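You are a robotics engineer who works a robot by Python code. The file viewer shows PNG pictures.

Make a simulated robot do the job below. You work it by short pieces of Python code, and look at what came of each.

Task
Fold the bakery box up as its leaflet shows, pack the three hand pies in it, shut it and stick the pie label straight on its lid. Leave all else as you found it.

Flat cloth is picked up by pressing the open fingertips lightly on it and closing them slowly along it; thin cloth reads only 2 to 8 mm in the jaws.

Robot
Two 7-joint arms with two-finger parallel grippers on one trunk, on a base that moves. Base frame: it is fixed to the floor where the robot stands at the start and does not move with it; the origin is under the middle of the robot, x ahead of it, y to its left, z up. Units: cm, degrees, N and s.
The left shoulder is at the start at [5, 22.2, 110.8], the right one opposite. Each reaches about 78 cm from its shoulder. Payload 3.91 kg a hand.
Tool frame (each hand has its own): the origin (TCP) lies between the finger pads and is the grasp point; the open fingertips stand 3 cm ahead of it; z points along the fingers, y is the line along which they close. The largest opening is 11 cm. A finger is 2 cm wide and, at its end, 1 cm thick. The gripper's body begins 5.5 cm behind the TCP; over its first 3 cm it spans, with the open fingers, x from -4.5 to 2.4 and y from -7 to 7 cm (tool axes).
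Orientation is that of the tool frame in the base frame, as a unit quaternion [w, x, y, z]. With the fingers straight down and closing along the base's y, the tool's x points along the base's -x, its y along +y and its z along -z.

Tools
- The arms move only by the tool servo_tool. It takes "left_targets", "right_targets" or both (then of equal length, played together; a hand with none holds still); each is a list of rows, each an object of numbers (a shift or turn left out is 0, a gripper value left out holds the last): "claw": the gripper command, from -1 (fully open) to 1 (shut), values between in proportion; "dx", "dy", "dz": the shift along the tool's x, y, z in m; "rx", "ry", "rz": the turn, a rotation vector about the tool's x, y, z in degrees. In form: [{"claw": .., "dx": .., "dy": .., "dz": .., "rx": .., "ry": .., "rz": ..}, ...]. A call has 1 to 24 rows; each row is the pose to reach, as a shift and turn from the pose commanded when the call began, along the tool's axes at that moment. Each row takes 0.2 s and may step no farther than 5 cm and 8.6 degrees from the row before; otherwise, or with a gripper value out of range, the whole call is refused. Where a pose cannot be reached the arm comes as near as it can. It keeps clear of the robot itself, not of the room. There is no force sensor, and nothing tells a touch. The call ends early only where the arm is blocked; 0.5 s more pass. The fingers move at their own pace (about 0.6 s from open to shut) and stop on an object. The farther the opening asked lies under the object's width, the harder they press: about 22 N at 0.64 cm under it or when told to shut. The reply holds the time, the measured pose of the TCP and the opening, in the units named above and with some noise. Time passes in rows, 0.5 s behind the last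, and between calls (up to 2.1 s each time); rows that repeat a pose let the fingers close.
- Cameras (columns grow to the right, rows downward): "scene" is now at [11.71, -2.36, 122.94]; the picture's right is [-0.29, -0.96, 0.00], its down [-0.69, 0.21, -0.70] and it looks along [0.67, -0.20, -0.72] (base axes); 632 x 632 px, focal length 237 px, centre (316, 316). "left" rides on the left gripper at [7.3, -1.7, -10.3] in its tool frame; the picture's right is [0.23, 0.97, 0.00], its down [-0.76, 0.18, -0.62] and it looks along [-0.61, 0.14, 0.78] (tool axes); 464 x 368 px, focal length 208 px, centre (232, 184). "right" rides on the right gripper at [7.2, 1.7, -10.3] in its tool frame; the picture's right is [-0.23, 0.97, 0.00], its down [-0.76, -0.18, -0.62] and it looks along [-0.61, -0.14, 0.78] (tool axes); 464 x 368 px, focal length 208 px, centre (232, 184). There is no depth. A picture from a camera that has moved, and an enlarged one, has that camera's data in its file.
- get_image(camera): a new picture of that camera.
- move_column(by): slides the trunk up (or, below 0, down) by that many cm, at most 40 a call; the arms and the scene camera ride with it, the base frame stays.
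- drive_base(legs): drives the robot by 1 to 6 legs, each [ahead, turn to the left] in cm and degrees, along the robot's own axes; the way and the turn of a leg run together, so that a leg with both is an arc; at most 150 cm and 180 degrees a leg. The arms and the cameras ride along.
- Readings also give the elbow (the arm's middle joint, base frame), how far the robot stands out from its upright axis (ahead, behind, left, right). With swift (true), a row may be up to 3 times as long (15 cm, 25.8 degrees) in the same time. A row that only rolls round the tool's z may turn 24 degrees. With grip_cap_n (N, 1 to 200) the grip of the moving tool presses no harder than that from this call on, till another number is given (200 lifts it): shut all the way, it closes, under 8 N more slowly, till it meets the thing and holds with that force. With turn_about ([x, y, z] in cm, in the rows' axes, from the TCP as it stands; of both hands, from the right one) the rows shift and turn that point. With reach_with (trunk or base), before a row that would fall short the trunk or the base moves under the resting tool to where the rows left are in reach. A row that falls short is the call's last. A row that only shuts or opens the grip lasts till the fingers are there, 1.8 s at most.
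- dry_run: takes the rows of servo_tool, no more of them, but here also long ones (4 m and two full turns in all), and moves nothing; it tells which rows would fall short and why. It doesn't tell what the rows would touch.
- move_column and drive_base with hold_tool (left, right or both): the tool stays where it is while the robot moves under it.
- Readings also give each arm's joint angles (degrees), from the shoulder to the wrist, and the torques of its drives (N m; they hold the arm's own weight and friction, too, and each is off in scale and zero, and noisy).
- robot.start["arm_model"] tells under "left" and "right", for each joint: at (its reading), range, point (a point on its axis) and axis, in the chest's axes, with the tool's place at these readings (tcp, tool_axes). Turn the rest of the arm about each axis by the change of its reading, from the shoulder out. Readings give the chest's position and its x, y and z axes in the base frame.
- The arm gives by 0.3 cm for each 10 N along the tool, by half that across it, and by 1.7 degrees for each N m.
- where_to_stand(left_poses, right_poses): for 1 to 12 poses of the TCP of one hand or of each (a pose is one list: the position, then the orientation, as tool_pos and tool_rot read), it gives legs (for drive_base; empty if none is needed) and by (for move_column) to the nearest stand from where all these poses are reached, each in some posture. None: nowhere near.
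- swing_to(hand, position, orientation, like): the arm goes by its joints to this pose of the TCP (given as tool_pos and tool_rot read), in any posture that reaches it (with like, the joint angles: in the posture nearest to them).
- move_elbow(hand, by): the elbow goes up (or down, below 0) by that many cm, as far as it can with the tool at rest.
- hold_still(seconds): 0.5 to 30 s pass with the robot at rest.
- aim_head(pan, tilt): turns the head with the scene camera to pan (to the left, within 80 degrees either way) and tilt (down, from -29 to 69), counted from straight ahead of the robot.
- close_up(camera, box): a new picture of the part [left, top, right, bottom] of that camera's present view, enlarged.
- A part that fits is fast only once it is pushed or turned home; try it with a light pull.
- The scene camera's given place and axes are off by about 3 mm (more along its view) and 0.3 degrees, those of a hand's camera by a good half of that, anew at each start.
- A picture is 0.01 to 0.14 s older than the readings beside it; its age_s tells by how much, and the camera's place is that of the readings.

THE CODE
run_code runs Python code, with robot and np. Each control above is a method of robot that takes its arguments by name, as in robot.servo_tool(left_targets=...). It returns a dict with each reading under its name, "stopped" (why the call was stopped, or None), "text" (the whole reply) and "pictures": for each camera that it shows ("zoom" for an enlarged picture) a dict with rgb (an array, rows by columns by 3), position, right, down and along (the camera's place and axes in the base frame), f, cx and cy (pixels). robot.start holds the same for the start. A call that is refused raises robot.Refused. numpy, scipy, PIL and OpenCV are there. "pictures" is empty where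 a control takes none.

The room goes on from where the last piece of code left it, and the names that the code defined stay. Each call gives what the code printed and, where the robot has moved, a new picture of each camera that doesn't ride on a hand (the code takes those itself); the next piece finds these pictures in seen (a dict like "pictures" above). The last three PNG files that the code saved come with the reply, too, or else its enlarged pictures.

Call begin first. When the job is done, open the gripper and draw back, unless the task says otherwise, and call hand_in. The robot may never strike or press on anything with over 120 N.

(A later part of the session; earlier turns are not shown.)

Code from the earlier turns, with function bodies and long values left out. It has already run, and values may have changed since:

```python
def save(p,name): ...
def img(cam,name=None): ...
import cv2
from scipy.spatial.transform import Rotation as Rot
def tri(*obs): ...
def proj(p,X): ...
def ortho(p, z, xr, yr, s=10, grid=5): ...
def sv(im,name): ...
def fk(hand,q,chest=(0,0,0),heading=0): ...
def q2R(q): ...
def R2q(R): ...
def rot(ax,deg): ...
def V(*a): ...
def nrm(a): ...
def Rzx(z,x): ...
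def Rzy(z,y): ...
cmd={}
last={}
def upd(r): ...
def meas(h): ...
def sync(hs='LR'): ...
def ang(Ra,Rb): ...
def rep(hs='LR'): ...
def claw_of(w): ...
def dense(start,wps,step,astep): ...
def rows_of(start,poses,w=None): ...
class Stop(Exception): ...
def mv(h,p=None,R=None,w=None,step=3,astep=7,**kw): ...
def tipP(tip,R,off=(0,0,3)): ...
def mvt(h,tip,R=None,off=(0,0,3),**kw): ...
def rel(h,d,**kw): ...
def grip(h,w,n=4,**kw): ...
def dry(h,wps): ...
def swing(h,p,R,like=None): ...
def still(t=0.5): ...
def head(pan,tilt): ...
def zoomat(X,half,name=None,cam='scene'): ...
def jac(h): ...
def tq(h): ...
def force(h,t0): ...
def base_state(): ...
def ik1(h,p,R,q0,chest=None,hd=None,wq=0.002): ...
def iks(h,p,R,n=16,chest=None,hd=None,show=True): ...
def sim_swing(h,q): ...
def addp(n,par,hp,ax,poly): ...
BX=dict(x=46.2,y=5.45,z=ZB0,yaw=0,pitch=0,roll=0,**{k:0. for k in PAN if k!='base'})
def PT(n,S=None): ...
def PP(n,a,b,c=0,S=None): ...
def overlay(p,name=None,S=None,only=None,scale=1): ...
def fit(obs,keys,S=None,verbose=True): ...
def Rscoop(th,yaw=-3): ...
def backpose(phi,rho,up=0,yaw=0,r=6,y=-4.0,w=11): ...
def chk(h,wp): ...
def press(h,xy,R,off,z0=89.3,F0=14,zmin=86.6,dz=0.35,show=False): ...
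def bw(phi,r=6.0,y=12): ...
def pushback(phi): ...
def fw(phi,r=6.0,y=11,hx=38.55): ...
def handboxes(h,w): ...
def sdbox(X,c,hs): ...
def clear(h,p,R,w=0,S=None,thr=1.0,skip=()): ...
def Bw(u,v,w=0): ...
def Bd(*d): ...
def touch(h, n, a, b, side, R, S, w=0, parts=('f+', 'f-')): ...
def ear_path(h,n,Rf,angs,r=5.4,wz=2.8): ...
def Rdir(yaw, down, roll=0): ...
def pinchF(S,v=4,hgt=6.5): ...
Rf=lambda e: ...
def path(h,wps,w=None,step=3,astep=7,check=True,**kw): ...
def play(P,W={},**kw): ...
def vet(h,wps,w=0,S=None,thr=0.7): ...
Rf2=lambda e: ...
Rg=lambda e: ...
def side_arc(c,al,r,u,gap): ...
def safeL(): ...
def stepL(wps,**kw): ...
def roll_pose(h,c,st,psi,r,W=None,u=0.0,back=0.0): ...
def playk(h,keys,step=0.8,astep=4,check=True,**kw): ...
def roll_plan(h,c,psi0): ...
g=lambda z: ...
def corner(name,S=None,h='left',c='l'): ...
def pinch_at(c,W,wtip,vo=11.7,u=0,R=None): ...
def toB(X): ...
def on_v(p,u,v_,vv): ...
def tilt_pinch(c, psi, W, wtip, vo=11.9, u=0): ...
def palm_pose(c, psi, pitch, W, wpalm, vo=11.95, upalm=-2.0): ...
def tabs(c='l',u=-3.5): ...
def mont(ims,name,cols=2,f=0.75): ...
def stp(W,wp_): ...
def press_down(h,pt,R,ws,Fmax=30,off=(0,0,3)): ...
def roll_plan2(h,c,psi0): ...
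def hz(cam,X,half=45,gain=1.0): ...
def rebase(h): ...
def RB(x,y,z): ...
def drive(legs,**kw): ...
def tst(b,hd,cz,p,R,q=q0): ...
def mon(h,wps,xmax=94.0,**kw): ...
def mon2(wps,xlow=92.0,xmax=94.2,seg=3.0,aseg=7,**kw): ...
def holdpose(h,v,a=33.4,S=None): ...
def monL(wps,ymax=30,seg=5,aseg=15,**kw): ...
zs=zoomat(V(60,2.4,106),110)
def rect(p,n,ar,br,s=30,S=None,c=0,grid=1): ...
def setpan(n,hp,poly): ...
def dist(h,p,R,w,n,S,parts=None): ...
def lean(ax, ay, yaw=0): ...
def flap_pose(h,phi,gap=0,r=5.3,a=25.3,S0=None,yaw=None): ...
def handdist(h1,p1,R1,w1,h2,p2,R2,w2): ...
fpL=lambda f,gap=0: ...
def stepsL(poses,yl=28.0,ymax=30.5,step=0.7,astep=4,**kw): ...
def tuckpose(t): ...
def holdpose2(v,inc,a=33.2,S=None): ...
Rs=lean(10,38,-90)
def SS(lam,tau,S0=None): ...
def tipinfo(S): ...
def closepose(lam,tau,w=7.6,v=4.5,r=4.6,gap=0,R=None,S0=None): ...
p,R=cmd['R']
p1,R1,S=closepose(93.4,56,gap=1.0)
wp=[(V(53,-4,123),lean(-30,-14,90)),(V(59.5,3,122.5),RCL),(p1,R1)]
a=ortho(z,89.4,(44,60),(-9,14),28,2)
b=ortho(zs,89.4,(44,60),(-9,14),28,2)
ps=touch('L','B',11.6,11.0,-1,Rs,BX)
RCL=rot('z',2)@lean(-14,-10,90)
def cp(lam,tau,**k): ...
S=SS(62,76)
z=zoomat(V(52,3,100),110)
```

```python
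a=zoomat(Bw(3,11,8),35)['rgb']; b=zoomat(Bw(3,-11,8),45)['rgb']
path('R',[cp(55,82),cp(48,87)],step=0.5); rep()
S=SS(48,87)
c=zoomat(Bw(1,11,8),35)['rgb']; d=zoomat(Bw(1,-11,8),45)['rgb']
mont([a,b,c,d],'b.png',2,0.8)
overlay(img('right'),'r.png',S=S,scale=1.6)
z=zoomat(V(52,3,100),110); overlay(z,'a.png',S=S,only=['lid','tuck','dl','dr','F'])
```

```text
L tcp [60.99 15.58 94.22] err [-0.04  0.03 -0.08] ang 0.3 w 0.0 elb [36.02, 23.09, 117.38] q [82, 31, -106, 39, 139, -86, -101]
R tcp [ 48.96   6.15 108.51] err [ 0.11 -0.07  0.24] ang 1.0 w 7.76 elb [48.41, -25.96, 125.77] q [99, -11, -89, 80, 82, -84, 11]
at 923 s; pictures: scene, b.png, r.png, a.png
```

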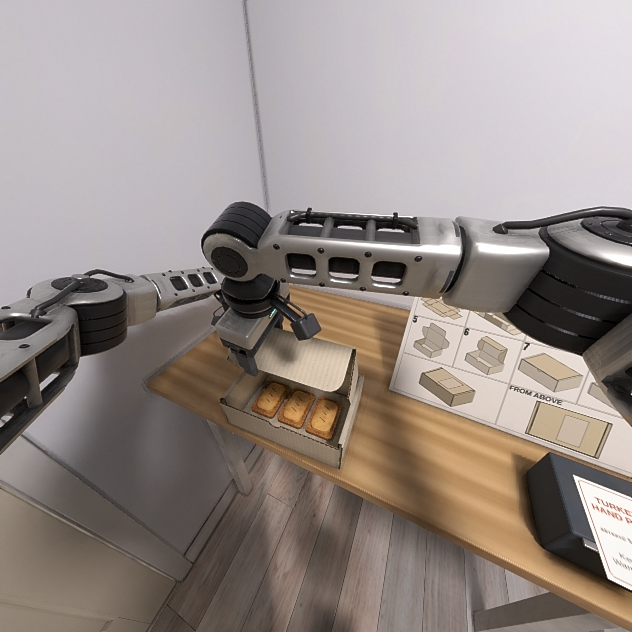

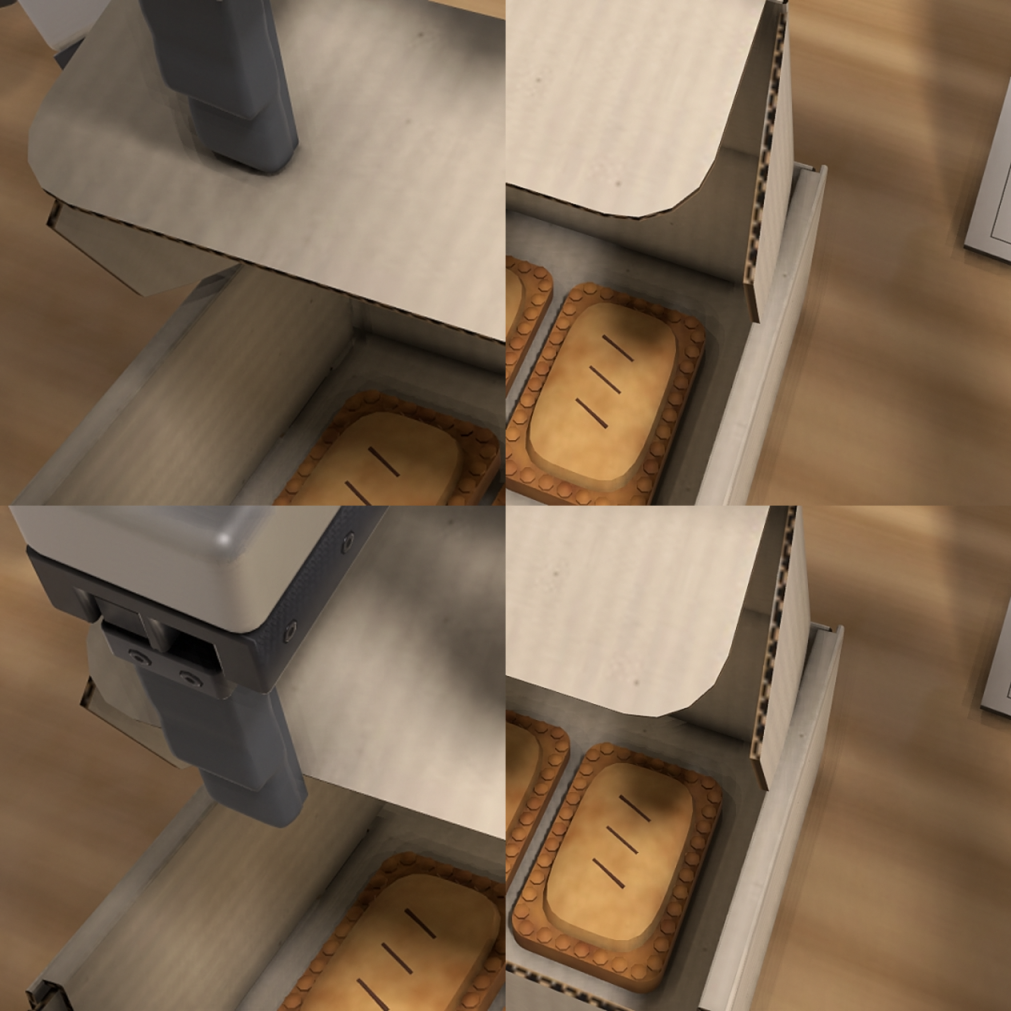

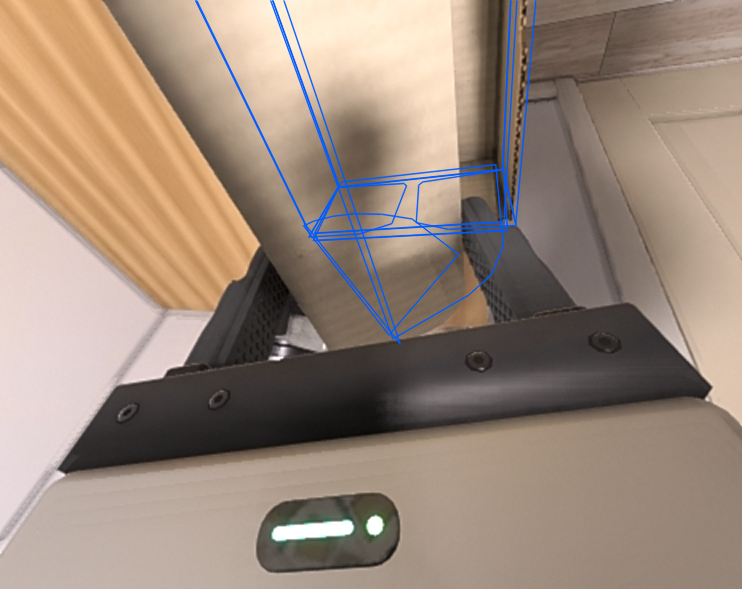

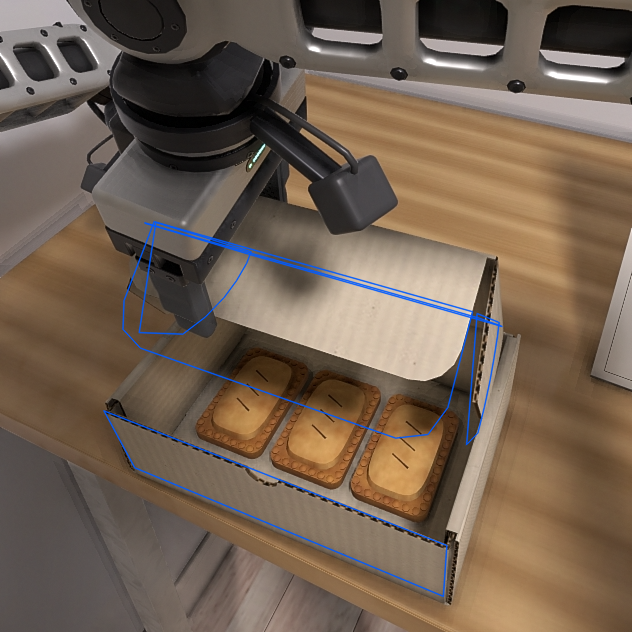

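```python
zA=zoomat(Bw(3,11,9),26); zB=zoomat(Bw(4,-11,9),34)
S=SS(60,90)
mont([np.clip(np.asarray(zA['rgb'])*1.5,0,255),zB['rgb']],'b.png',2,0.9)
z=zoomat(V(52,3,100),110); overlay(z,'a.png',S=S,only=['lid','tuck','dl','dr','F'])
pl=img('left'); zl=robot.close_up(camera='left',box=[0,100,240,290])['pictures']['zoom']; sv(np.clip(np.asarray(zl['rgb'])*1.5,0,255),'l.png')
```

```text
at 923 s; pictures: b.png, a.png, l.png
```

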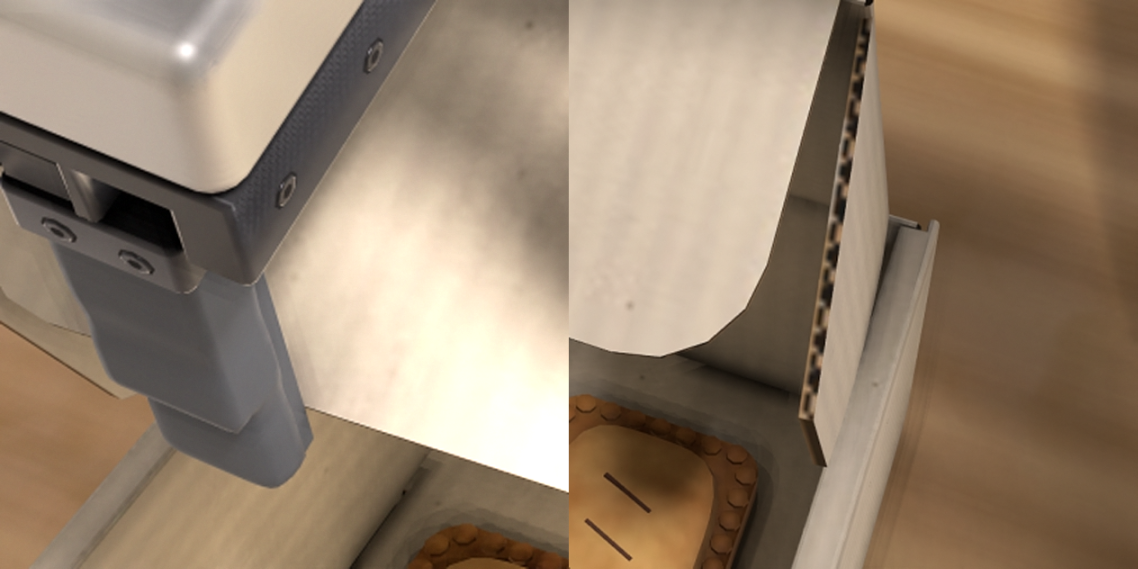

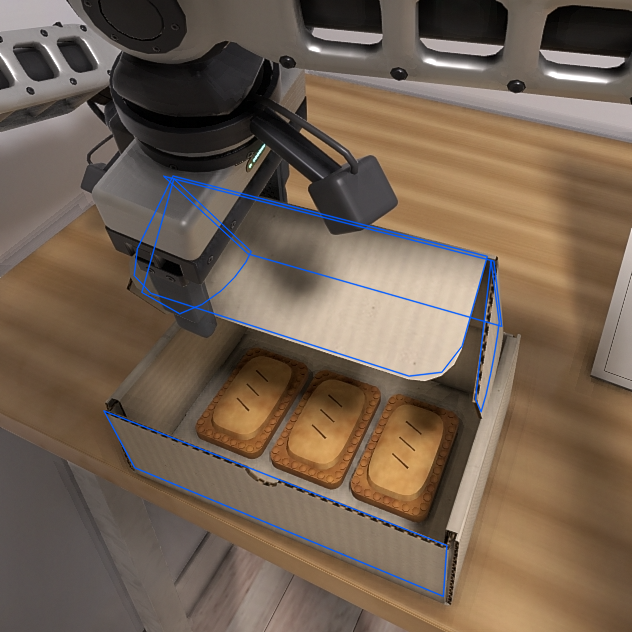

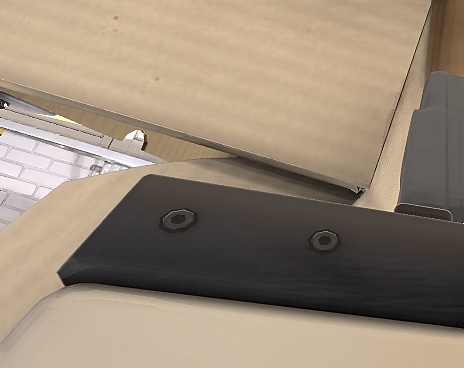

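```python
path('R',[cp(55,82),cp(62,76),cp(75,66),cp(85,60,gap=0.3),cp(92,56,gap=1.5)],step=0.8); rep('R')
S=SS(92,56)
z=zoomat(V(54,4,103),125); overlay(z,'a.png',S=S,only=['lid','tuck','dl','dr','F'])
Rv=lean(-5,20,-90)
wpL=[(cmd['L'][0]+V(1.2,3,1.5),Rs),(V(61,22,103),lean(2,28,-90)),(V(54,19.5,106),Rv)]
print(vet('L',wpL,0,S=S,thr=0.8)); chk('L',wpL)
```

```text
R tcp [ 60.98   6.51 119.58] err [-0.08 -0.14 -0.04] ang 0.2 w 7.62 elb [45.08, -22.03, 130.05] q [108, -19, -80, 36, 88, -91, -24]
  near [61.43 16.55 94.8 ] [('f-', 'B', 0.6)]
False
every row is in reach
[  81.   21. -106.   14.  139.  -99. -111.] 0.01 elb [ 39.  19. 116.] wrist [ 65.  30. 111.] cam [ 62.  31. 100.]
[  96.   40. -108.   48.  131.  -87.  -97.] 0.0 elb [ 33.  27. 123.] wrist [ 62.  31. 120.] cam [ 60.  33. 109.]
[ 106.   59. -108.   88.  117.  -76.  -77.] 0.0 elb [ 24.  32. 125.] wrist [ 52.  26. 124.] cam [ 52.  30. 113.]
at 928 s; pictures: scene, a.png
```

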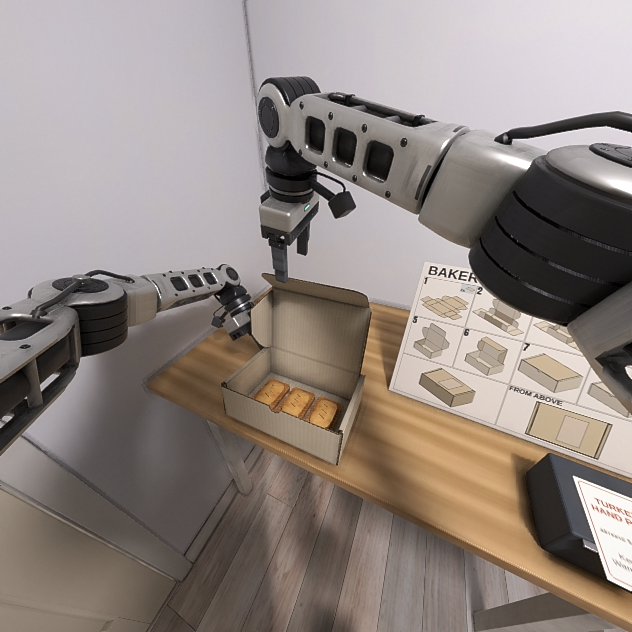

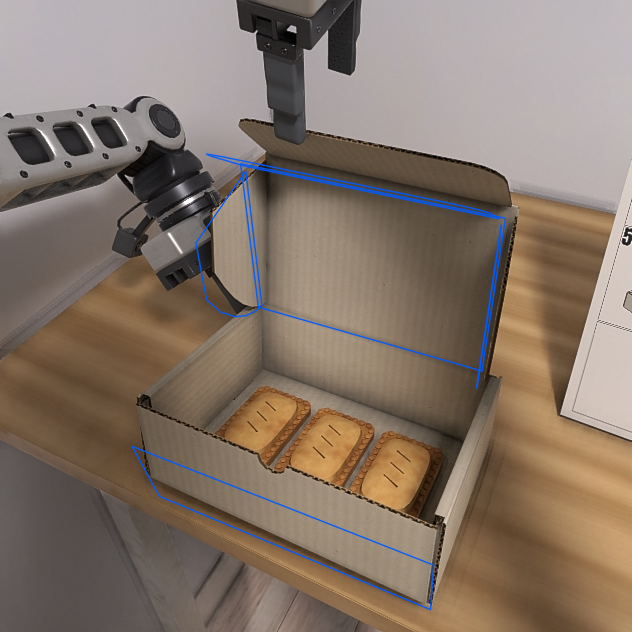

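```python
overlay(img('right'),'r.png',S=S,scale=1.3)
ims=[]
for i in range(3):
    rel('R',(-1.3,0,0),step=0.25); ims.append(overlay(zoomat(V(54,4,103),125),S=S,only=['lid','tuck','dl','dr','F']))
ims.append(cv2.resize(overlay(img('right'),S=S),(632,632)))
mont(ims,'a.png',2,0.9); rep()
```

```text
L tcp [61.03 15.58 94.21] err [-0.    0.03 -0.09] ang 0.3 w 0.0 elb [36.51, 23.34, 117.25] q [82, 31, -106, 39, 139, -86, -101]
R tcp [ 57.17   6.53 119.57] err [ 0.01 -0.12 -0.05] ang 0.2 w 7.62 elb [46.04, -24.08, 130.28] q [108, -16, -81, 50, 90, -91, -14]
at 933 s; pictures: scene, r.png, a.png
```

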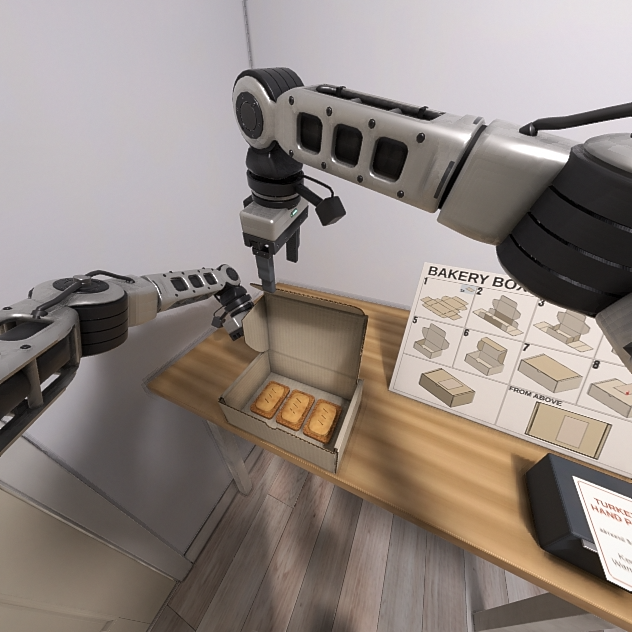

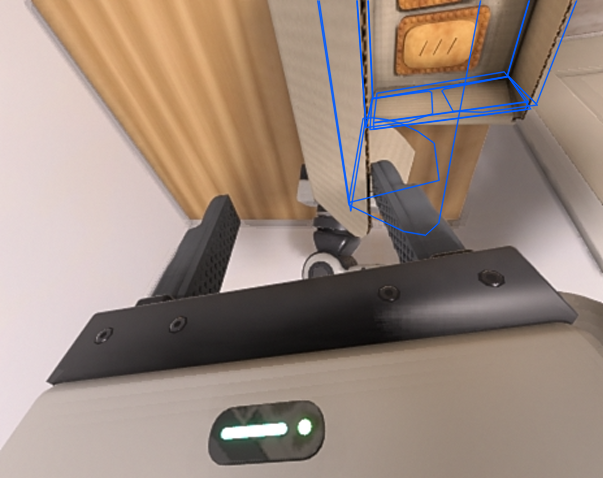

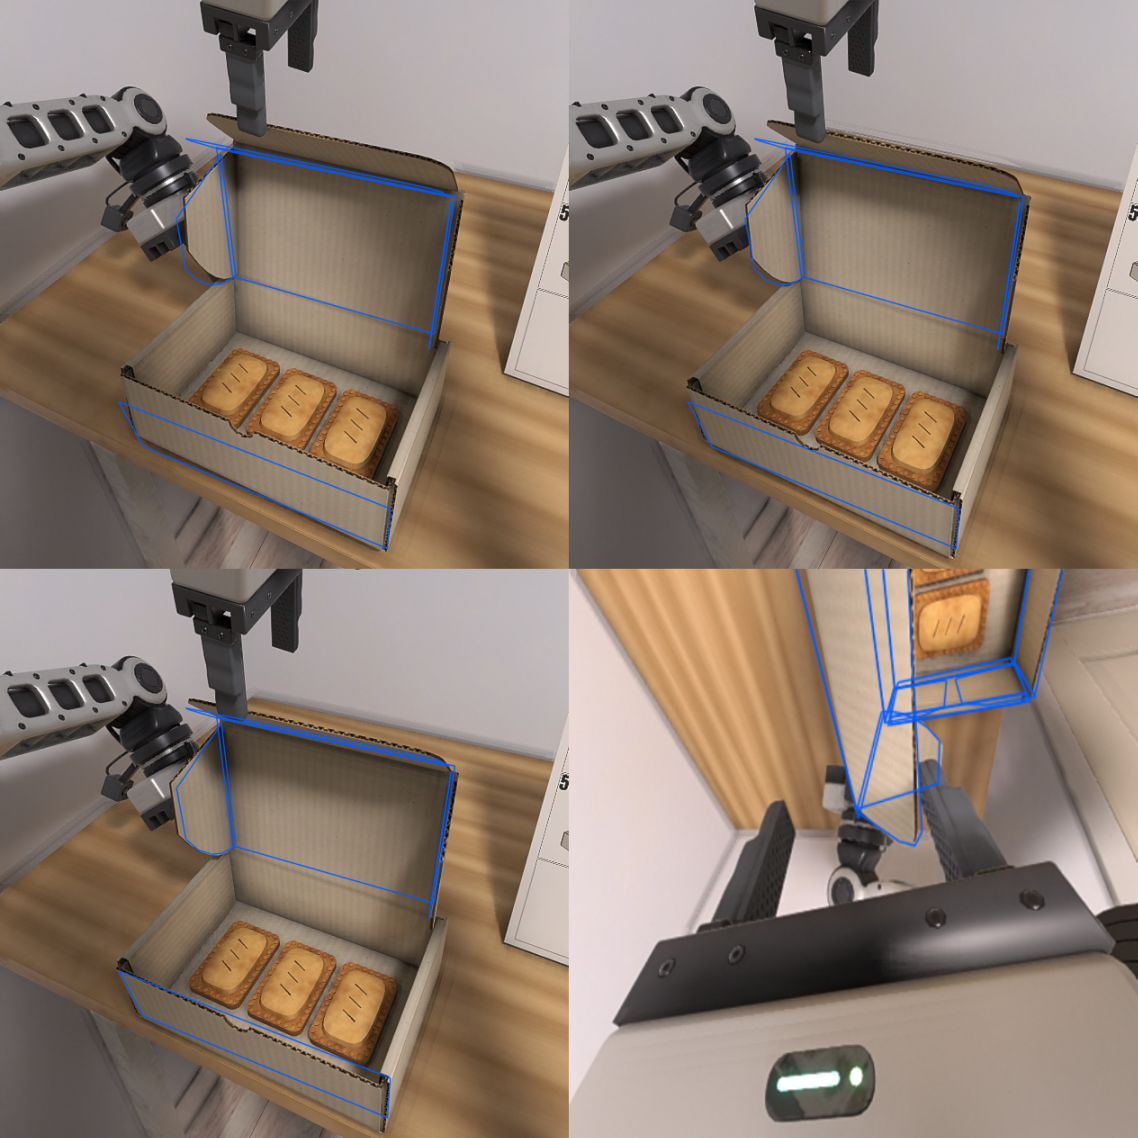

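```python
rel('R',(-1.0,0,0.3),step=0.5); rel('R',(0,0,3.5),step=1); rep('R')
def piefit(name='a.png'):
    z=zoomat(V(BX['x'],BX['y'],91),70); sv(ortho(z,89.4,(42,62),(-11,16),30,2),name); return z
z=piefit()
z2=zoomat(V(54,4,103),125); overlay(z2,'b.png',S=SS(92,56),only=['lid','tuck','dl','dr','F'])
```

```text
R tcp [ 56.07   6.7  123.42] err [-0.09  0.05 -0.  ] ang 0.2 w 7.63 elb [45.22, -23.29, 132.2] q [112, -17, -78, 47, 91, -95, -15]
at 935 s; pictures: scene, a.png, b.png
```

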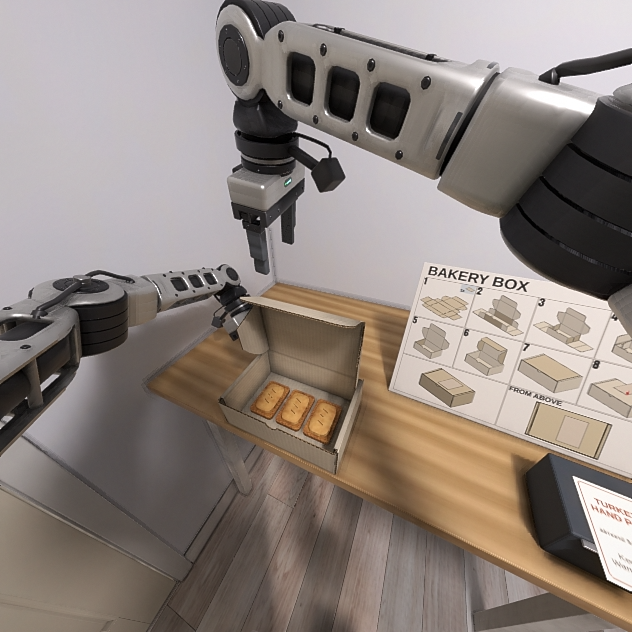

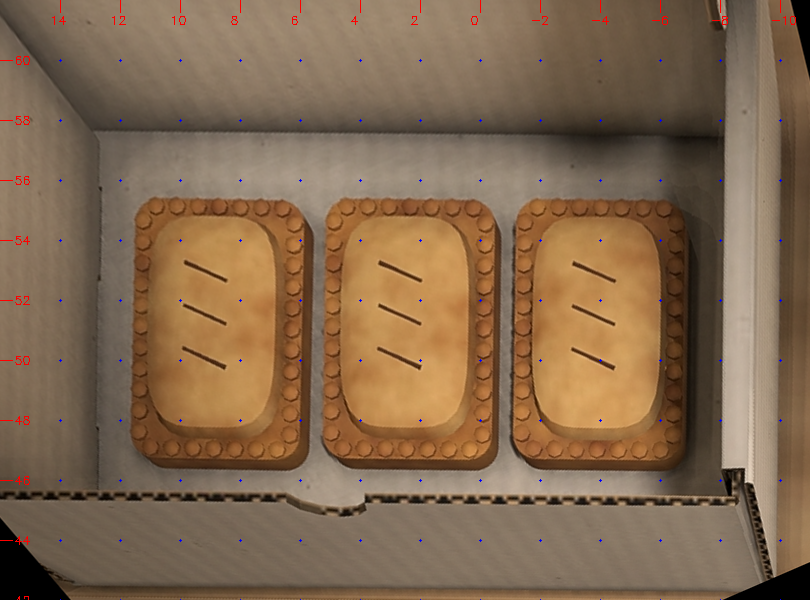

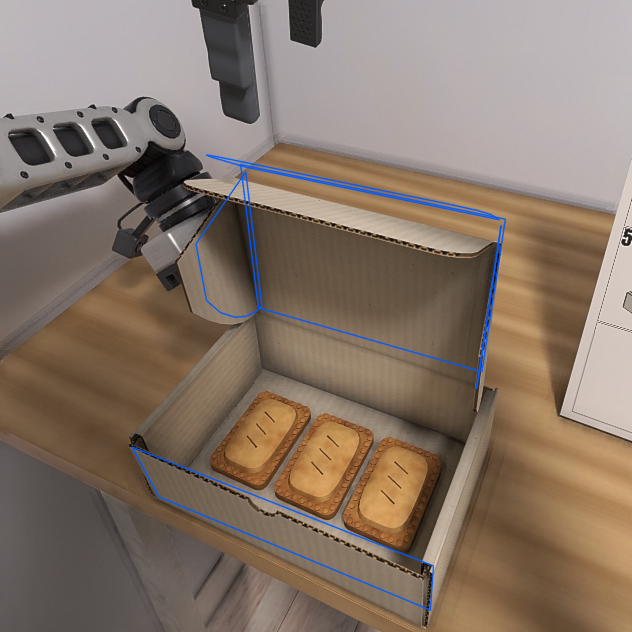

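```python
BX.update(x=50.8,y=2.55,yaw=-0.4,lid=12)
fit([(z2,'lid',(30.75,-10.9),(498,242)),(z2,'dl',(27.3,18.1),(179,263)),(z2,'dl',(21.7,18.1),(191,311)),(z2,'tuck',(38.2,-8.2),(455,255)),(z2,'tuck',(38.2,8.2),(200,193)),(z2,'dr',(21.7,-18.1),(476,408))],['lid','tuck','dl','dr'])
overlay(z2,'b.png',only=['lid','tuck','dl','dr','F','Pl','Pr'])
Rv=lean(-2,16,-60)
wpL=[(cmd['L'][0]+V(0.3,3,2.2),Rs),(V(60,21,103),lean(2,26,-85)),(V(56,18.5,104),lean(0,12,-40)),(V(55.5,17.5,103),lean(0,8,-5))]
print(vet('L',wpL,0,thr=0.8)); chk('L',wpL)
```

```text
{'lid': 8.44, 'tuck': 61.63, 'dl': 81.93, 'dr': 79.03} res [  1.  -1.  -1.  -4.   3.  -1. -24.  -3.   0.  -1.   0.  -2.]
  near [61.13 16.55 95.03] [('f-', 'B', 0.4), ('f-', 'eBl', 0.5)]
  near [61.23 17.55 95.77] [('f-', 'B', 0.8), ('f-', 'eBl', 0.8)]
  near [ 56.   18.5 104. ] [('block', 'tuck', 0.6), ('block', 'dl', 0.8)]
  near [ 55.92  18.33 103.83] [('body', 'tuck', 0.8), ('block', 'tuck', 0.4), ('block', 'dl', 0.4)]
  near [ 55.83  18.17 103.67] [('block', 'lid', 0.4), ('body', 'tuck', 0.4), ('block', 'tuck', 0.3), ('body', 'dl', 0.8), ('block', 'dl', -0.1)]
  near [ 55.75  18.   103.5 ] [('block', 'lid', -0.0), ('body', 'tuck', 0.2), ('block', 'tuck', 0.3), ('body', 'dl', 0.3), ('block', 'dl', -0.2)]
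  near [ 55.67  17.83 103.33] [('block', 'lid', -0.2), ('body', 'tuck', -0.1), ('block', 'tuck', 0.4), ('body', 'dl', 0.0), ('block', 'dl', -0.2)]
  near [ 55.58  17.67 103.17] [('block', 'lid', -0.1), ('body', 'tuck', -0.2), ('block', 'tuck', 0.6), ('body', 'dl', -0.4), ('block', 'dl', -0.0)]
  near [ 55.5  17.5 103. ] [('body', 'lid', 0.7), ('block', 'lid', 0.0), ('body', 'tuck', -0.3), ('block', 'tuck', 0.7), ('body', 'dl', -0.6), ('block', 'dl', 0.0)]
False
every row is in reach
[  84.   28. -106.   28.  139.  -94. -106.] 0.0 elb [ 37.  22. 118.] wrist [ 64.  30. 111.] cam [ 61.  31. 100.]
[  98.   43. -109.   56.  129.  -84.  -88.] 0.0 elb [ 32.  28. 124.] wrist [ 61.  29. 120.] cam [ 58.  32. 109.]
[ 111.   49. -120.   83.  117.  -75.  -25.] 0.0 elb [ 28.  29. 128.] wrist [ 56.  22. 123.] cam [ 49.  24. 113.]
[ 114.   46. -126.   87.  116.  -71.   14.] 0.0 elb [ 29.  29. 129.] wrist [ 56.  20. 122.] cam [ 48.  18. 113.]
at 935 s; pictures: scene, b.png
```

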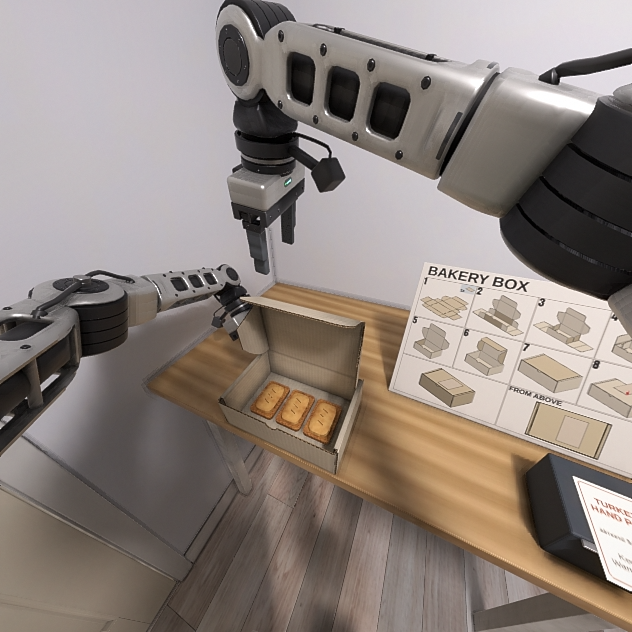

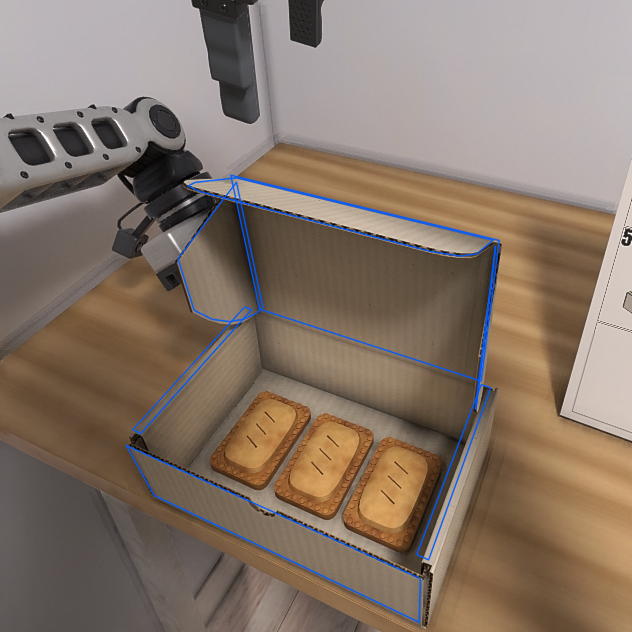

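```python
RG=lean(3,34,-90)
def guide(lam,phi,gap=0,a=25.8,r=5.1):
    S=SS(lam,BX['tuck']); S['dl']=phi; p=touch('L','dl',a,10.9+r,-1,RG,S); return p-PT('dl',S)[0][:,2]*gap,RG,S
def lidpush(lam,gap=0,a=28.3,v=-1.5,ay=-10,S0=None):
    S=SS(lam,BX['tuck'],S0); R=lean(np.interp(lam,[20,60,86],[-6,0,10]),ay,90); Rn,t=PT('lid',S); n=-Rn[:,2]; ea=Rn[:,0]; ev=Rn[:,1]
    C=np.array([(x,y,3) for x in(-1,1) for y in(-1,1)],float)@R.T; fr=np.array([(x,1,3) for x in(-1,1)],float)@R.T
    P=PP('lid',a,v,-0.3,S); return P-n*(C@n).min()-ea*(fr@ea).mean()-ev*(C.mean(0)@ev)+n*gap,R,S
qL=np.array([110,45,-125,70,125,-80,-80.]); qR=np.array(last['right_joint angles'])
for lam in (86,78,68,58,50,42,30,17):
    pr_,Rr,S=lidpush(lam); qR,e,pts=ik1('R',pr_,Rr,qR)
    print(lam,'R',pr_,qR.round(0),round(e,2),clear('R',pr_,Rr,0,S,thr=0.8))
    if lam>=42:
        p,R,S=guide(lam,95); qL,e,pts=ik1('L',p,R,qL)
        print('   L',p,qL.round(0),round(e,2),pts[3].round(0),clear('L',p,R,0,S,thr=0.9),'hh %.1f'%handdist('L',p,R,0,'R',pr_,Rr,0))
pg,_,_=guide(86,82,gap=1.8)
wpL=[(cmd['L'][0]+V(0.8,3,2.2),Rs),(V(60,21,102),RG),(pg,RG)]
print(vet('L',wpL[1:],0,thr=0.3))
```

```text
86 R [ 60.09   0.48 111.44] [ 95.  -8. -77.  45.  98. -97. -24.] 0.0 [('f+', 'lid', 0.0), ('f+up', 'lid', 0.2), ('f+', 'tuck', 0.5), ('f+up', 'tuck', 0.1)]
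   L [ 53.76  15.63 108.33] [ 111.   54. -117.   82.  138.  -79.  -83.] 0.0 [ 26.  31. 127.] [('f+', 'dl', 0.1), ('f-', 'dl', 0.3)] hh 11.3
78 R [ 58.18   0.48 111.28] [ 94.  -4. -78.  57.  97. -94. -16.] 0.0 [('f+', 'lid', 0.0), ('f+up', 'lid', 0.4), ('f+', 'tuck', 0.7), ('f+up', 'tuck', 0.4)]
   L [ 52.43  15.65 107.41] [ 112.   56. -118.   86.  137.  -77.  -82.] 0.0 [ 25.  31. 127.] [('f+', 'dl', 0.0), ('f-', 'dl', 0.2)] hh 11.5
68 R [ 55.85   0.5  110.73] [ 94.  -2. -79.  68.  94. -92.  -9.] 0.0 [('f+', 'lid', 0.1), ('f+up', 'lid', 0.7), ('f+up', 'tuck', 0.6)]
   L [ 50.96  15.66 106.02] [ 111.   59. -119.   90.  136.  -75.  -82.] 0.0 [ 24.  32. 127.] [('f+', 'dl', 0.0), ('f-', 'dl', 0.2)] hh 11.7
58 R [ 53.69   0.51 109.8 ] [ 94.  -0. -81.  76.  91. -90.  -2.] 0.0 [('f+', 'lid', 0.1)]
   L [ 49.75  15.67 104.4 ] [ 110.   61. -120.   93.  134.  -73.  -83.] 0.0 [ 23.  32. 126.] [('f+', 'dl', 0.1), ('f-', 'dl', 0.1)] hh 11.9
50 R [ 52.17   0.52 108.79] [ 93.   0. -82.  81.  90. -89.   2.] 0.0 [('f+', 'lid', 0.1)]
   L [ 49.    15.67 102.96] [ 109.   63. -121.   94.  133.  -71.  -83.] 0.0 [ 22.  33. 125.] [('f+', 'dl', 0.1), ('f-', 'dl', 0.1)] hh 12.0
42 R [ 50.81   0.53 107.59] [ 92.   1. -83.  85.  88. -87.   6.] 0.0 [('f+', 'lid', 0.1), ('f-', 'lid', 0.7)]
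   L [ 48.46  15.67 101.43] [ 108.   63. -121.   95.  132.  -69.  -84.] 0.0 [ 22.  33. 125.] [('f+', 'dl', 0.0), ('f-', 'dl', 0.1)] hh 12.2
30 R [ 49.11   0.54 105.47] [ 91.   0. -85.  89.  84. -86.  10.] 0.0 [('f+', 'lid', 0.1), ('f-', 'lid', 0.6)]
17 R [ 47.83   0.55 102.84] [ 88.   0. -88.  92.  80. -83.  14.] 0.0 [('f+', 'lid', 0.1), ('f-', 'lid', 0.4)]
  near [60.89 16.33 95.4 ] [('f-', 'B', 0.2)]
  near [60.74 17.11 96.5 ] [('f-', 'B', 0.2), ('f-', 'eBl', 0.2)]
False
at 935 s; pictures: none, as the robot has not moved
```

```python
stepsL(dense(cmd['L'],[(cmd['L'][0]+V(0.8,2,1.6),Rs)],1.5,12),step=1.0,astep=6)
stepsL(dense(cmd['L'],[(V(60,21,102),RG),(pg+V(2,1.5,0),RG),(pg,RG)],2.5,12),yl=27.5,step=1.3,astep=6)
grip('R',0)
p1,R1,_=lidpush(86,gap=1.3)
wp=[(V(62,0.5,121),R1),(p1,R1)]
print(vet('R',wp,0,thr=0.7)); chk('R',wp); path('R',wp,step=1.5); rep()
overlay(img('left'),'l.png',scale=1.6,only=['lid','tuck','dl','Pl','F']); overlay(img('right'),'r.png',scale=1.6,only=['lid','tuck','dl','dr','Pl','F'])
```

```text
[61.4 16.6 95.1] err [-0.12 -0.08 -0.13] [ 36.4  22.8 117.5] -> [ 36.4  22.8 117.5]
[61.8 17.6 95.9] err [-0.23 -0.04 -0.13] [ 37.3  21.8 117.4] -> [ 37.3  21.8 117.4]
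[61.2 18.7 97.9] err [-0.11 -0.14 -0.04] [ 35.5  24.4 119.1] -> [ 35.5  24.4 119.1]
[ 60.6  19.9 100. ] err [-0.1   0.04 -0.01] [ 33.8  26.2 120.4] -> [ 33.8  26.2 120.4]
[ 60.  21. 102.] err [-0.12 -0.05  0.06] [ 32.5  27.2 121.6] -> [ 32.5  27.2 121.6]
[ 58.8  20.7 104.1] err [-0.09 -0.3  -0.15] [ 31.1  28.5 123.2] -> [ 31.2  27.9 125.6]
[ 57.5  20.4 106.2] err [-0.1  -0.14 -0.15] [ 29.7  29.1 126.1] -> [ 30.3  28.1 128.5]
[ 56.3  20.1 108.4] err [ 0.   -0.13 -0.2 ] [ 28.7  28.7 129. ] -> [ 29.7  27.5 131.3]
[ 54.3  18.6 108.4] err [-0.08 -0.06 -0.16] [ 27.3  29.1 130.9] -> [ 27.3  28.5 132.1]
True
right hand would fall short: row 1 (row 1: joint 2 at its end (1 is at the shoulder); short by 0.4 cm and 1.0 degrees; another posture of the arm reaches the last pose; with reach_with the robot looks for a place from which the rows are in reach)
[ 110.  -21.  -85.   12.  111. -106.  -40.] 0.45 elb [ 44. -22. 130.] wrist [ 65.  -3. 139.] cam [ 62.  -8. 130.]
[ 99. -10. -88.  38. 109. -94. -29.] 0.0 elb [ 49. -26. 126.] wrist [ 65.  -3. 130.] cam [ 61.  -8. 121.]
Traceback (most recent call last):
  File "code210", line 6, in <module>
    print(vet('R',wp,0,thr=0.7)); chk('R',wp); path('R',wp,step=1.5); rep()
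                                               ~~~~^^^^^^^^^^^^^^^^^
  File "code68", line 7, in path
    if 'every row is in reach' not in t: raise Stop('dry: '+t)
                                         ^^^^^^^^^^^^^^^^^^^^^
Stop: dry: right hand would fall short: row 6 (row 6: joint 2 at its end (1 is at the shoulder); short by 0.8 cm and 2.0 degrees; another posture of the arm reaches the last pose; with reach_with the robot looks for a place from which the rows are in reach)
at 947 s; pictures: scene
```

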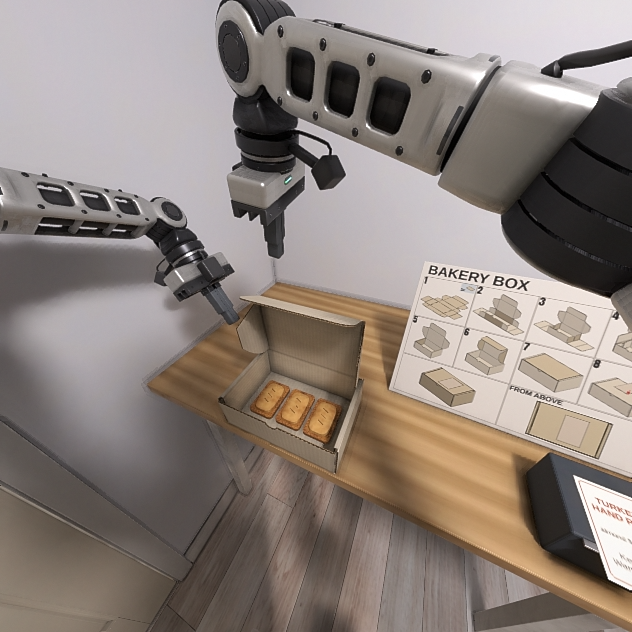

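```python
wp=[(V(59,0.5,120),lean(0,-12,90)),(V(61.8,0.3,116.5),lean(6,-11,90)),(p1,R1)]
print(vet('R',wp,0,thr=0.7)); path('R',wp,step=1.5); rep()
RG=lean(3,25,-90); qL=np.array(last['left_joint angles'])
for lam in (86,68,50,42):
    p,R,S=guide(lam,95); qL[2]=-146; qL,e,pts=ik1('L',p,R,qL); pr_,Rr,_=lidpush(lam)
    print('   L',p,qL.round(0),round(e,2),pts[3].round(0),clear('L',p,R,0,S,thr=0.9),'hh %.1f'%handdist('L',p,R,0,'R',pr_,Rr,0))
overlay(img('left'),'l.png',scale=1.6,only=['lid','tuck','dl','Pl','F']); overlay(img('right'),'r.png',scale=1.6,only=['lid','tuck','dl','dr','Pl','F'])
```

```text
True
L tcp [ 54.21  18.57 108.15] err [-0.08 -0.01 -0.21] ang 0.2 w 0.0 elb [27.7, 28.47, 131.91] q [124, 46, -143, 76, 156, -76, -98]
R tcp [ 61.35   0.39 111.45] err [-0.04 -0.08 -0.08] ang 0.4 w 0.0 elb [48.92, -26.59, 124.44] q [96, -9, -79, 40, 99, -97, -27]
   L [ 53.77  15.3  108.56] [ 130.   42. -145.   85.  149.  -70.  -88.] 0.0 [ 27.  27. 134.] [('f+', 'dl', 0.0), ('f-', 'dl', 0.2)] hh 9.9
   L [ 50.96  15.32 106.25] [ 131.   48. -145.   93.  144.  -67.  -85.] 0.0 [ 25.  29. 133.] [('f+', 'dl', 0.1), ('f+up', 'dl', 0.9), ('f-', 'dl', 0.1)] hh 10.4
   L [ 49.01  15.33 103.19] [ 128.   52. -145.   98.  139.  -63.  -83.] 0.0 [ 24.  30. 132.] [('f+', 'dl', 0.0), ('f+up', 'dl', 0.9), ('f-', 'dl', 0.1)] hh 10.7
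   L [ 48.47  15.33 101.66] [ 127.   53. -145.  100.  137.  -61.  -83.] 0.0 [ 24.  31. 131.] [('f+', 'dl', 0.0), ('f+up', 'dl', 0.8), ('f-', 'dl', 0.1)] hh 10.8
at 950 s; pictures: scene, l.png, r.png
```

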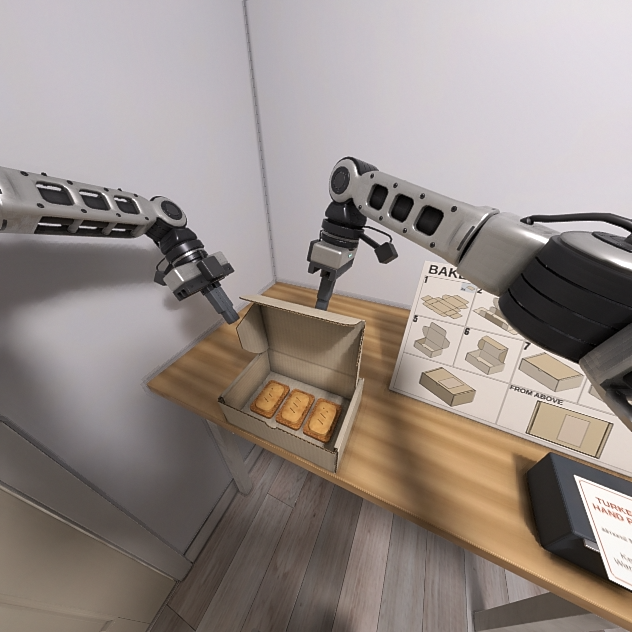

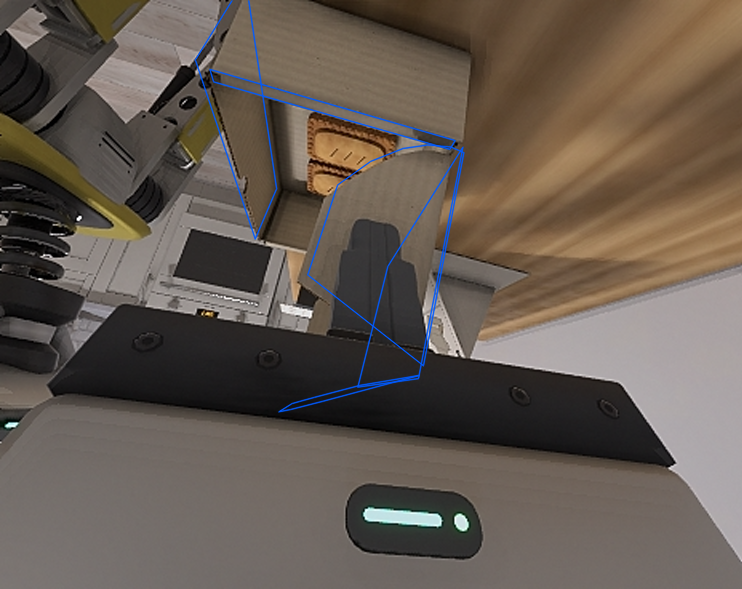

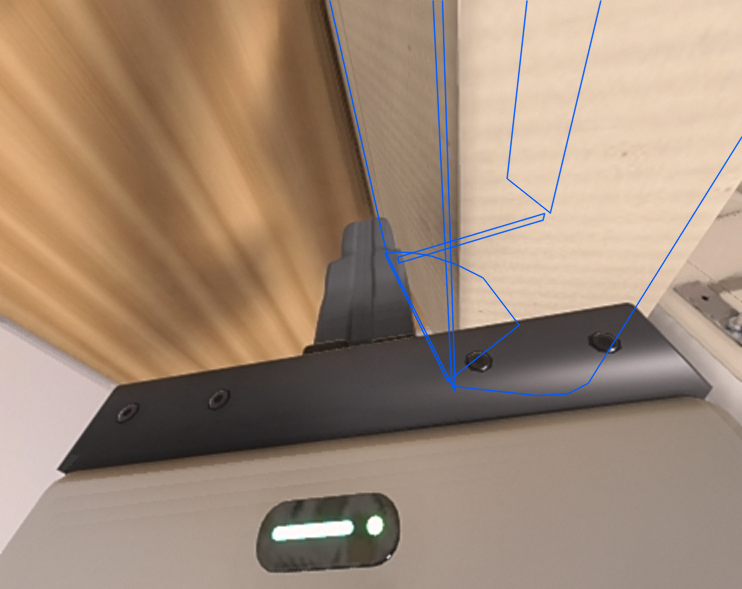

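```python
RG=lean(7,24,-90)
def both(seqL,seqR,step=0.5,astep=3):
    # seq: lists of equal length of (p,R); played together, leg by leg
    P={'L':[],'R':[]}; cur={h:cmd[h] for h in 'LR'}
    for kL,kR in zip(seqL,seqR):
        k={'L':kL,'R':kR}; n=max(len(dense(cur[h],[k[h]],step,astep)) for h in 'LR')
        for h in 'LR':
            p0,R0=cur[h]; p1,R1=k[h]; rv=Rot.from_matrix(R0.T@R1).as_rotvec()
            P[h]+=[(p0+(p1-p0)*i/n,R0@Rot.from_rotvec(rv*i/n).as_matrix()) for i in range(1,n+1)]; cur[h]=k[h]
    play(P); print('L elbow',last['left_elbow'])
    if last['left_elbow'][1]>30.6: raise Stop('left elbow')
g=lambda *a,**k: guide(*a,**k)[:2]; lp=lambda *a,**k: lidpush(*a,**k)[:2]
both([g(84,78,gap=1.0),g(80,78,gap=0.3),g(80,95)],[lp(86),lp(80),lp(80)]); 
a=overlay(img('left'),S=guide(80,95)[2],scale=1.3,only=['lid','tuck','dl','Pl','F'])
both([g(71,95),g(62,95)],[lp(71),lp(62)]); rep()
S=guide(62,95)[2]
b=overlay(img('left'),S=S,scale=1.3,only=['lid','tuck','dl','Pl','F']); mont([a,b],'l.png',2,1)
z=zoomat(V(52,3,100),110); overlay(z,'a.png',S=S,only=['lid','tuck','dl','dr','F'])
zl=hz('left',Bw(5,11.3,8),70,1.4); save(zl,'b.png')
```

```text
L elbow [27.41, 29.63, 130.35]
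L elbow [25.27, 31.01, 127.65]
Traceback (most recent call last):
  File "code212", line 15, in <module>
    both([g(71,95),g(62,95)],[lp(71),lp(62)]); rep()
    ~~~~^^^^^^^^^^^^^^^^^^^^^^^^^^^^^^^^^^^^^
  File "code212", line 11, in both
    if last['left_elbow'][1]>30.6: raise Stop('left elbow')
                                   ^^^^^^^^^^^^^^^^^^^^^^^^
Stop: left elbow
at 955 s; pictures: scene
```

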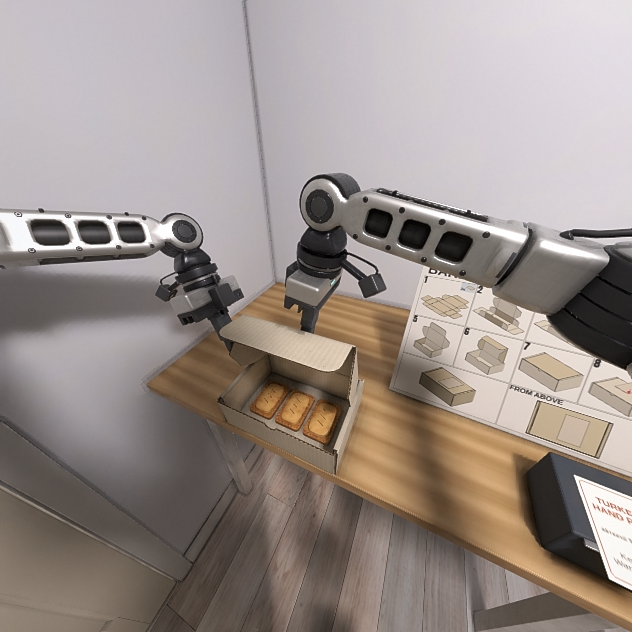

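```python
r=upd(robot.move_elbow(hand='left',by=7)); print(r['stopped']); rep()
S=guide(62,95)[2]
b=overlay(img('left'),S=S,scale=1.3,only=['lid','tuck','dl','Pl','F']); mont([a,b],'l.png',2,1)
z=zoomat(V(52,3,100),110); overlay(z,'a.png',S=S,only=['lid','tuck','dl','dr','F'])
zl=hz('left',Bw(5,11.3,8),70,1.4); save(zl,'b.png')
```

```text
None
L tcp [ 50.39  15.14 105.39] err [-0.01 -0.15  0.08] ang 0.3 w 0.0 elb [25.98, 28.6, 133.08] q [128, 47, -145, 92, 143, -69, -84]
R tcp [ 54.57   0.48 110.06] err [ 0.05 -0.02 -0.16] ang 0.3 w 0.0 elb [50.36, -31.33, 123.64] q [94, 0, -81, 73, 93, -90, -5]
at 956 s; pictures: scene, l.png, a.png, b.png
```

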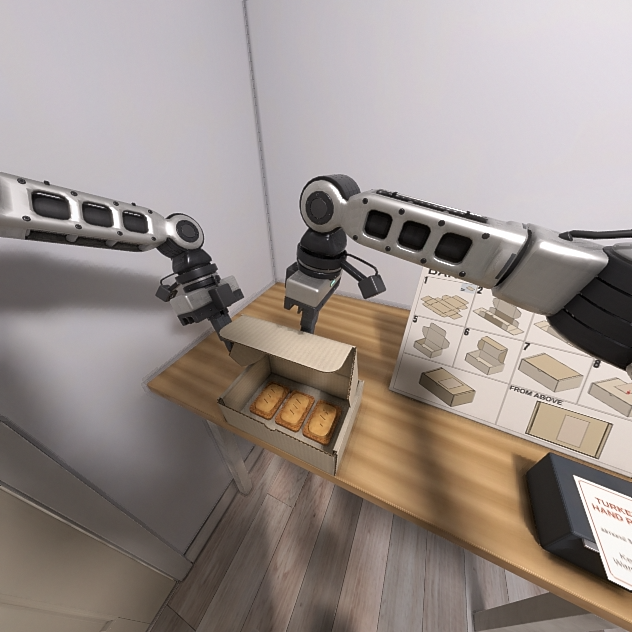

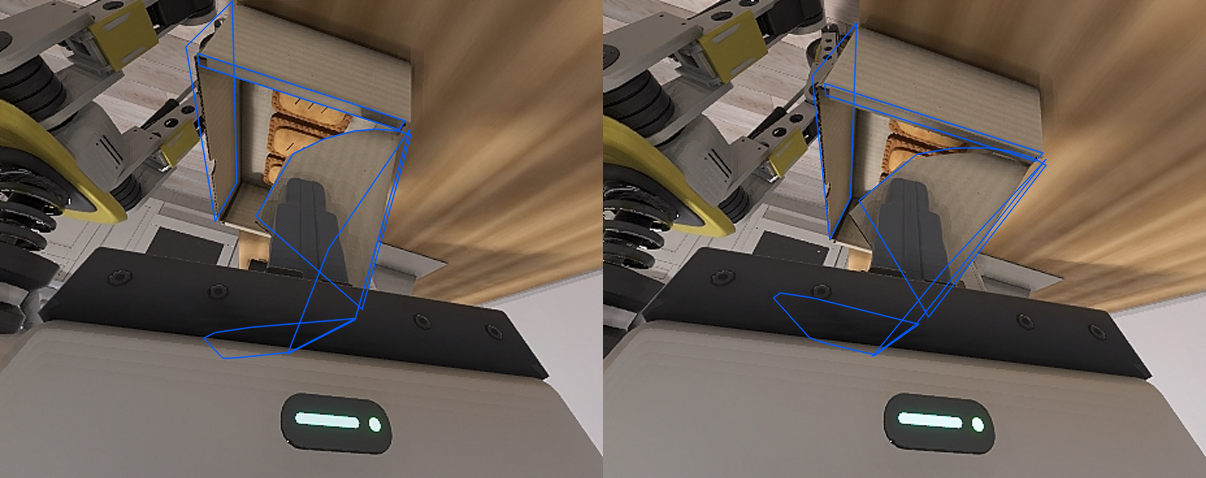

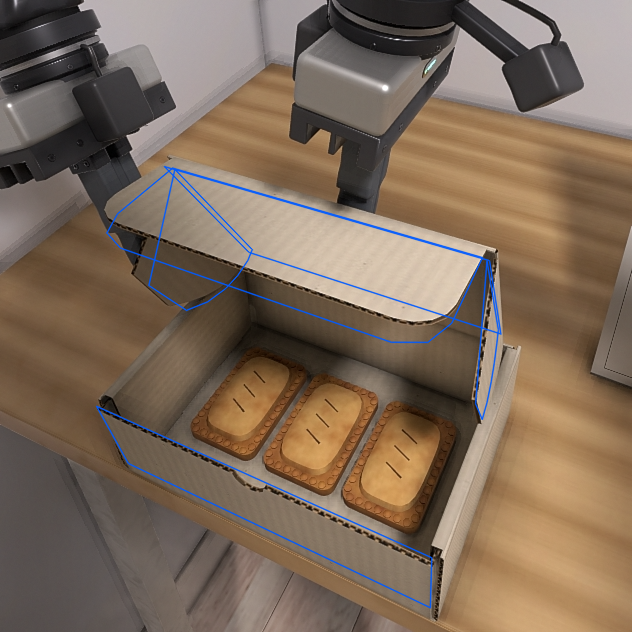

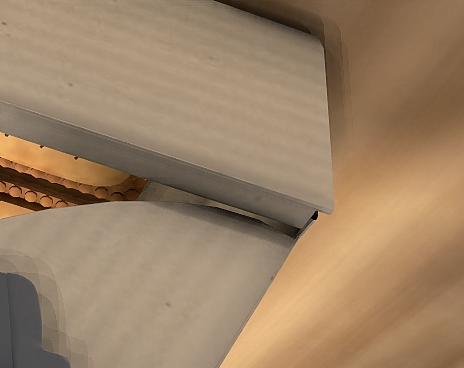

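```python
BX['tuck']=55
for lam in (55,48):
    both([g(lam,95)],[lp(lam)])
    r=upd(robot.move_elbow(hand='left',by=5)); print(last['left_elbow'])
rep()
S=guide(48,95)[2]
overlay(img('left'),'l.png',S=S,scale=1.5,only=['lid','tuck','dl','Pl','F'])
z=zoomat(V(52,3,98),110); overlay(z,'a.png',S=S,only=['lid','tuck','dl','dr','F'])
```

```text
L elbow [25.42, 29.98, 131.12]
[26.12, 29.17, 132.69]
L elbow [25.15, 30.39, 130.62]
[25.73, 29.63, 131.73]
L tcp [ 48.93  15.17 102.82] err [-0.11 -0.12  0.  ] ang 0.3 w 0.0 elb [25.73, 29.63, 131.73] q [126, 50, -145, 96, 140, -65, -84]
R tcp [ 51.69   0.46 108.62] err [-0.12 -0.06  0.11] ang 0.3 w 0.0 elb [50.65, -31.43, 123.77] q [94, 1, -84, 82, 90, -87, 3]
at 960 s; pictures: scene, l.png, a.png
```

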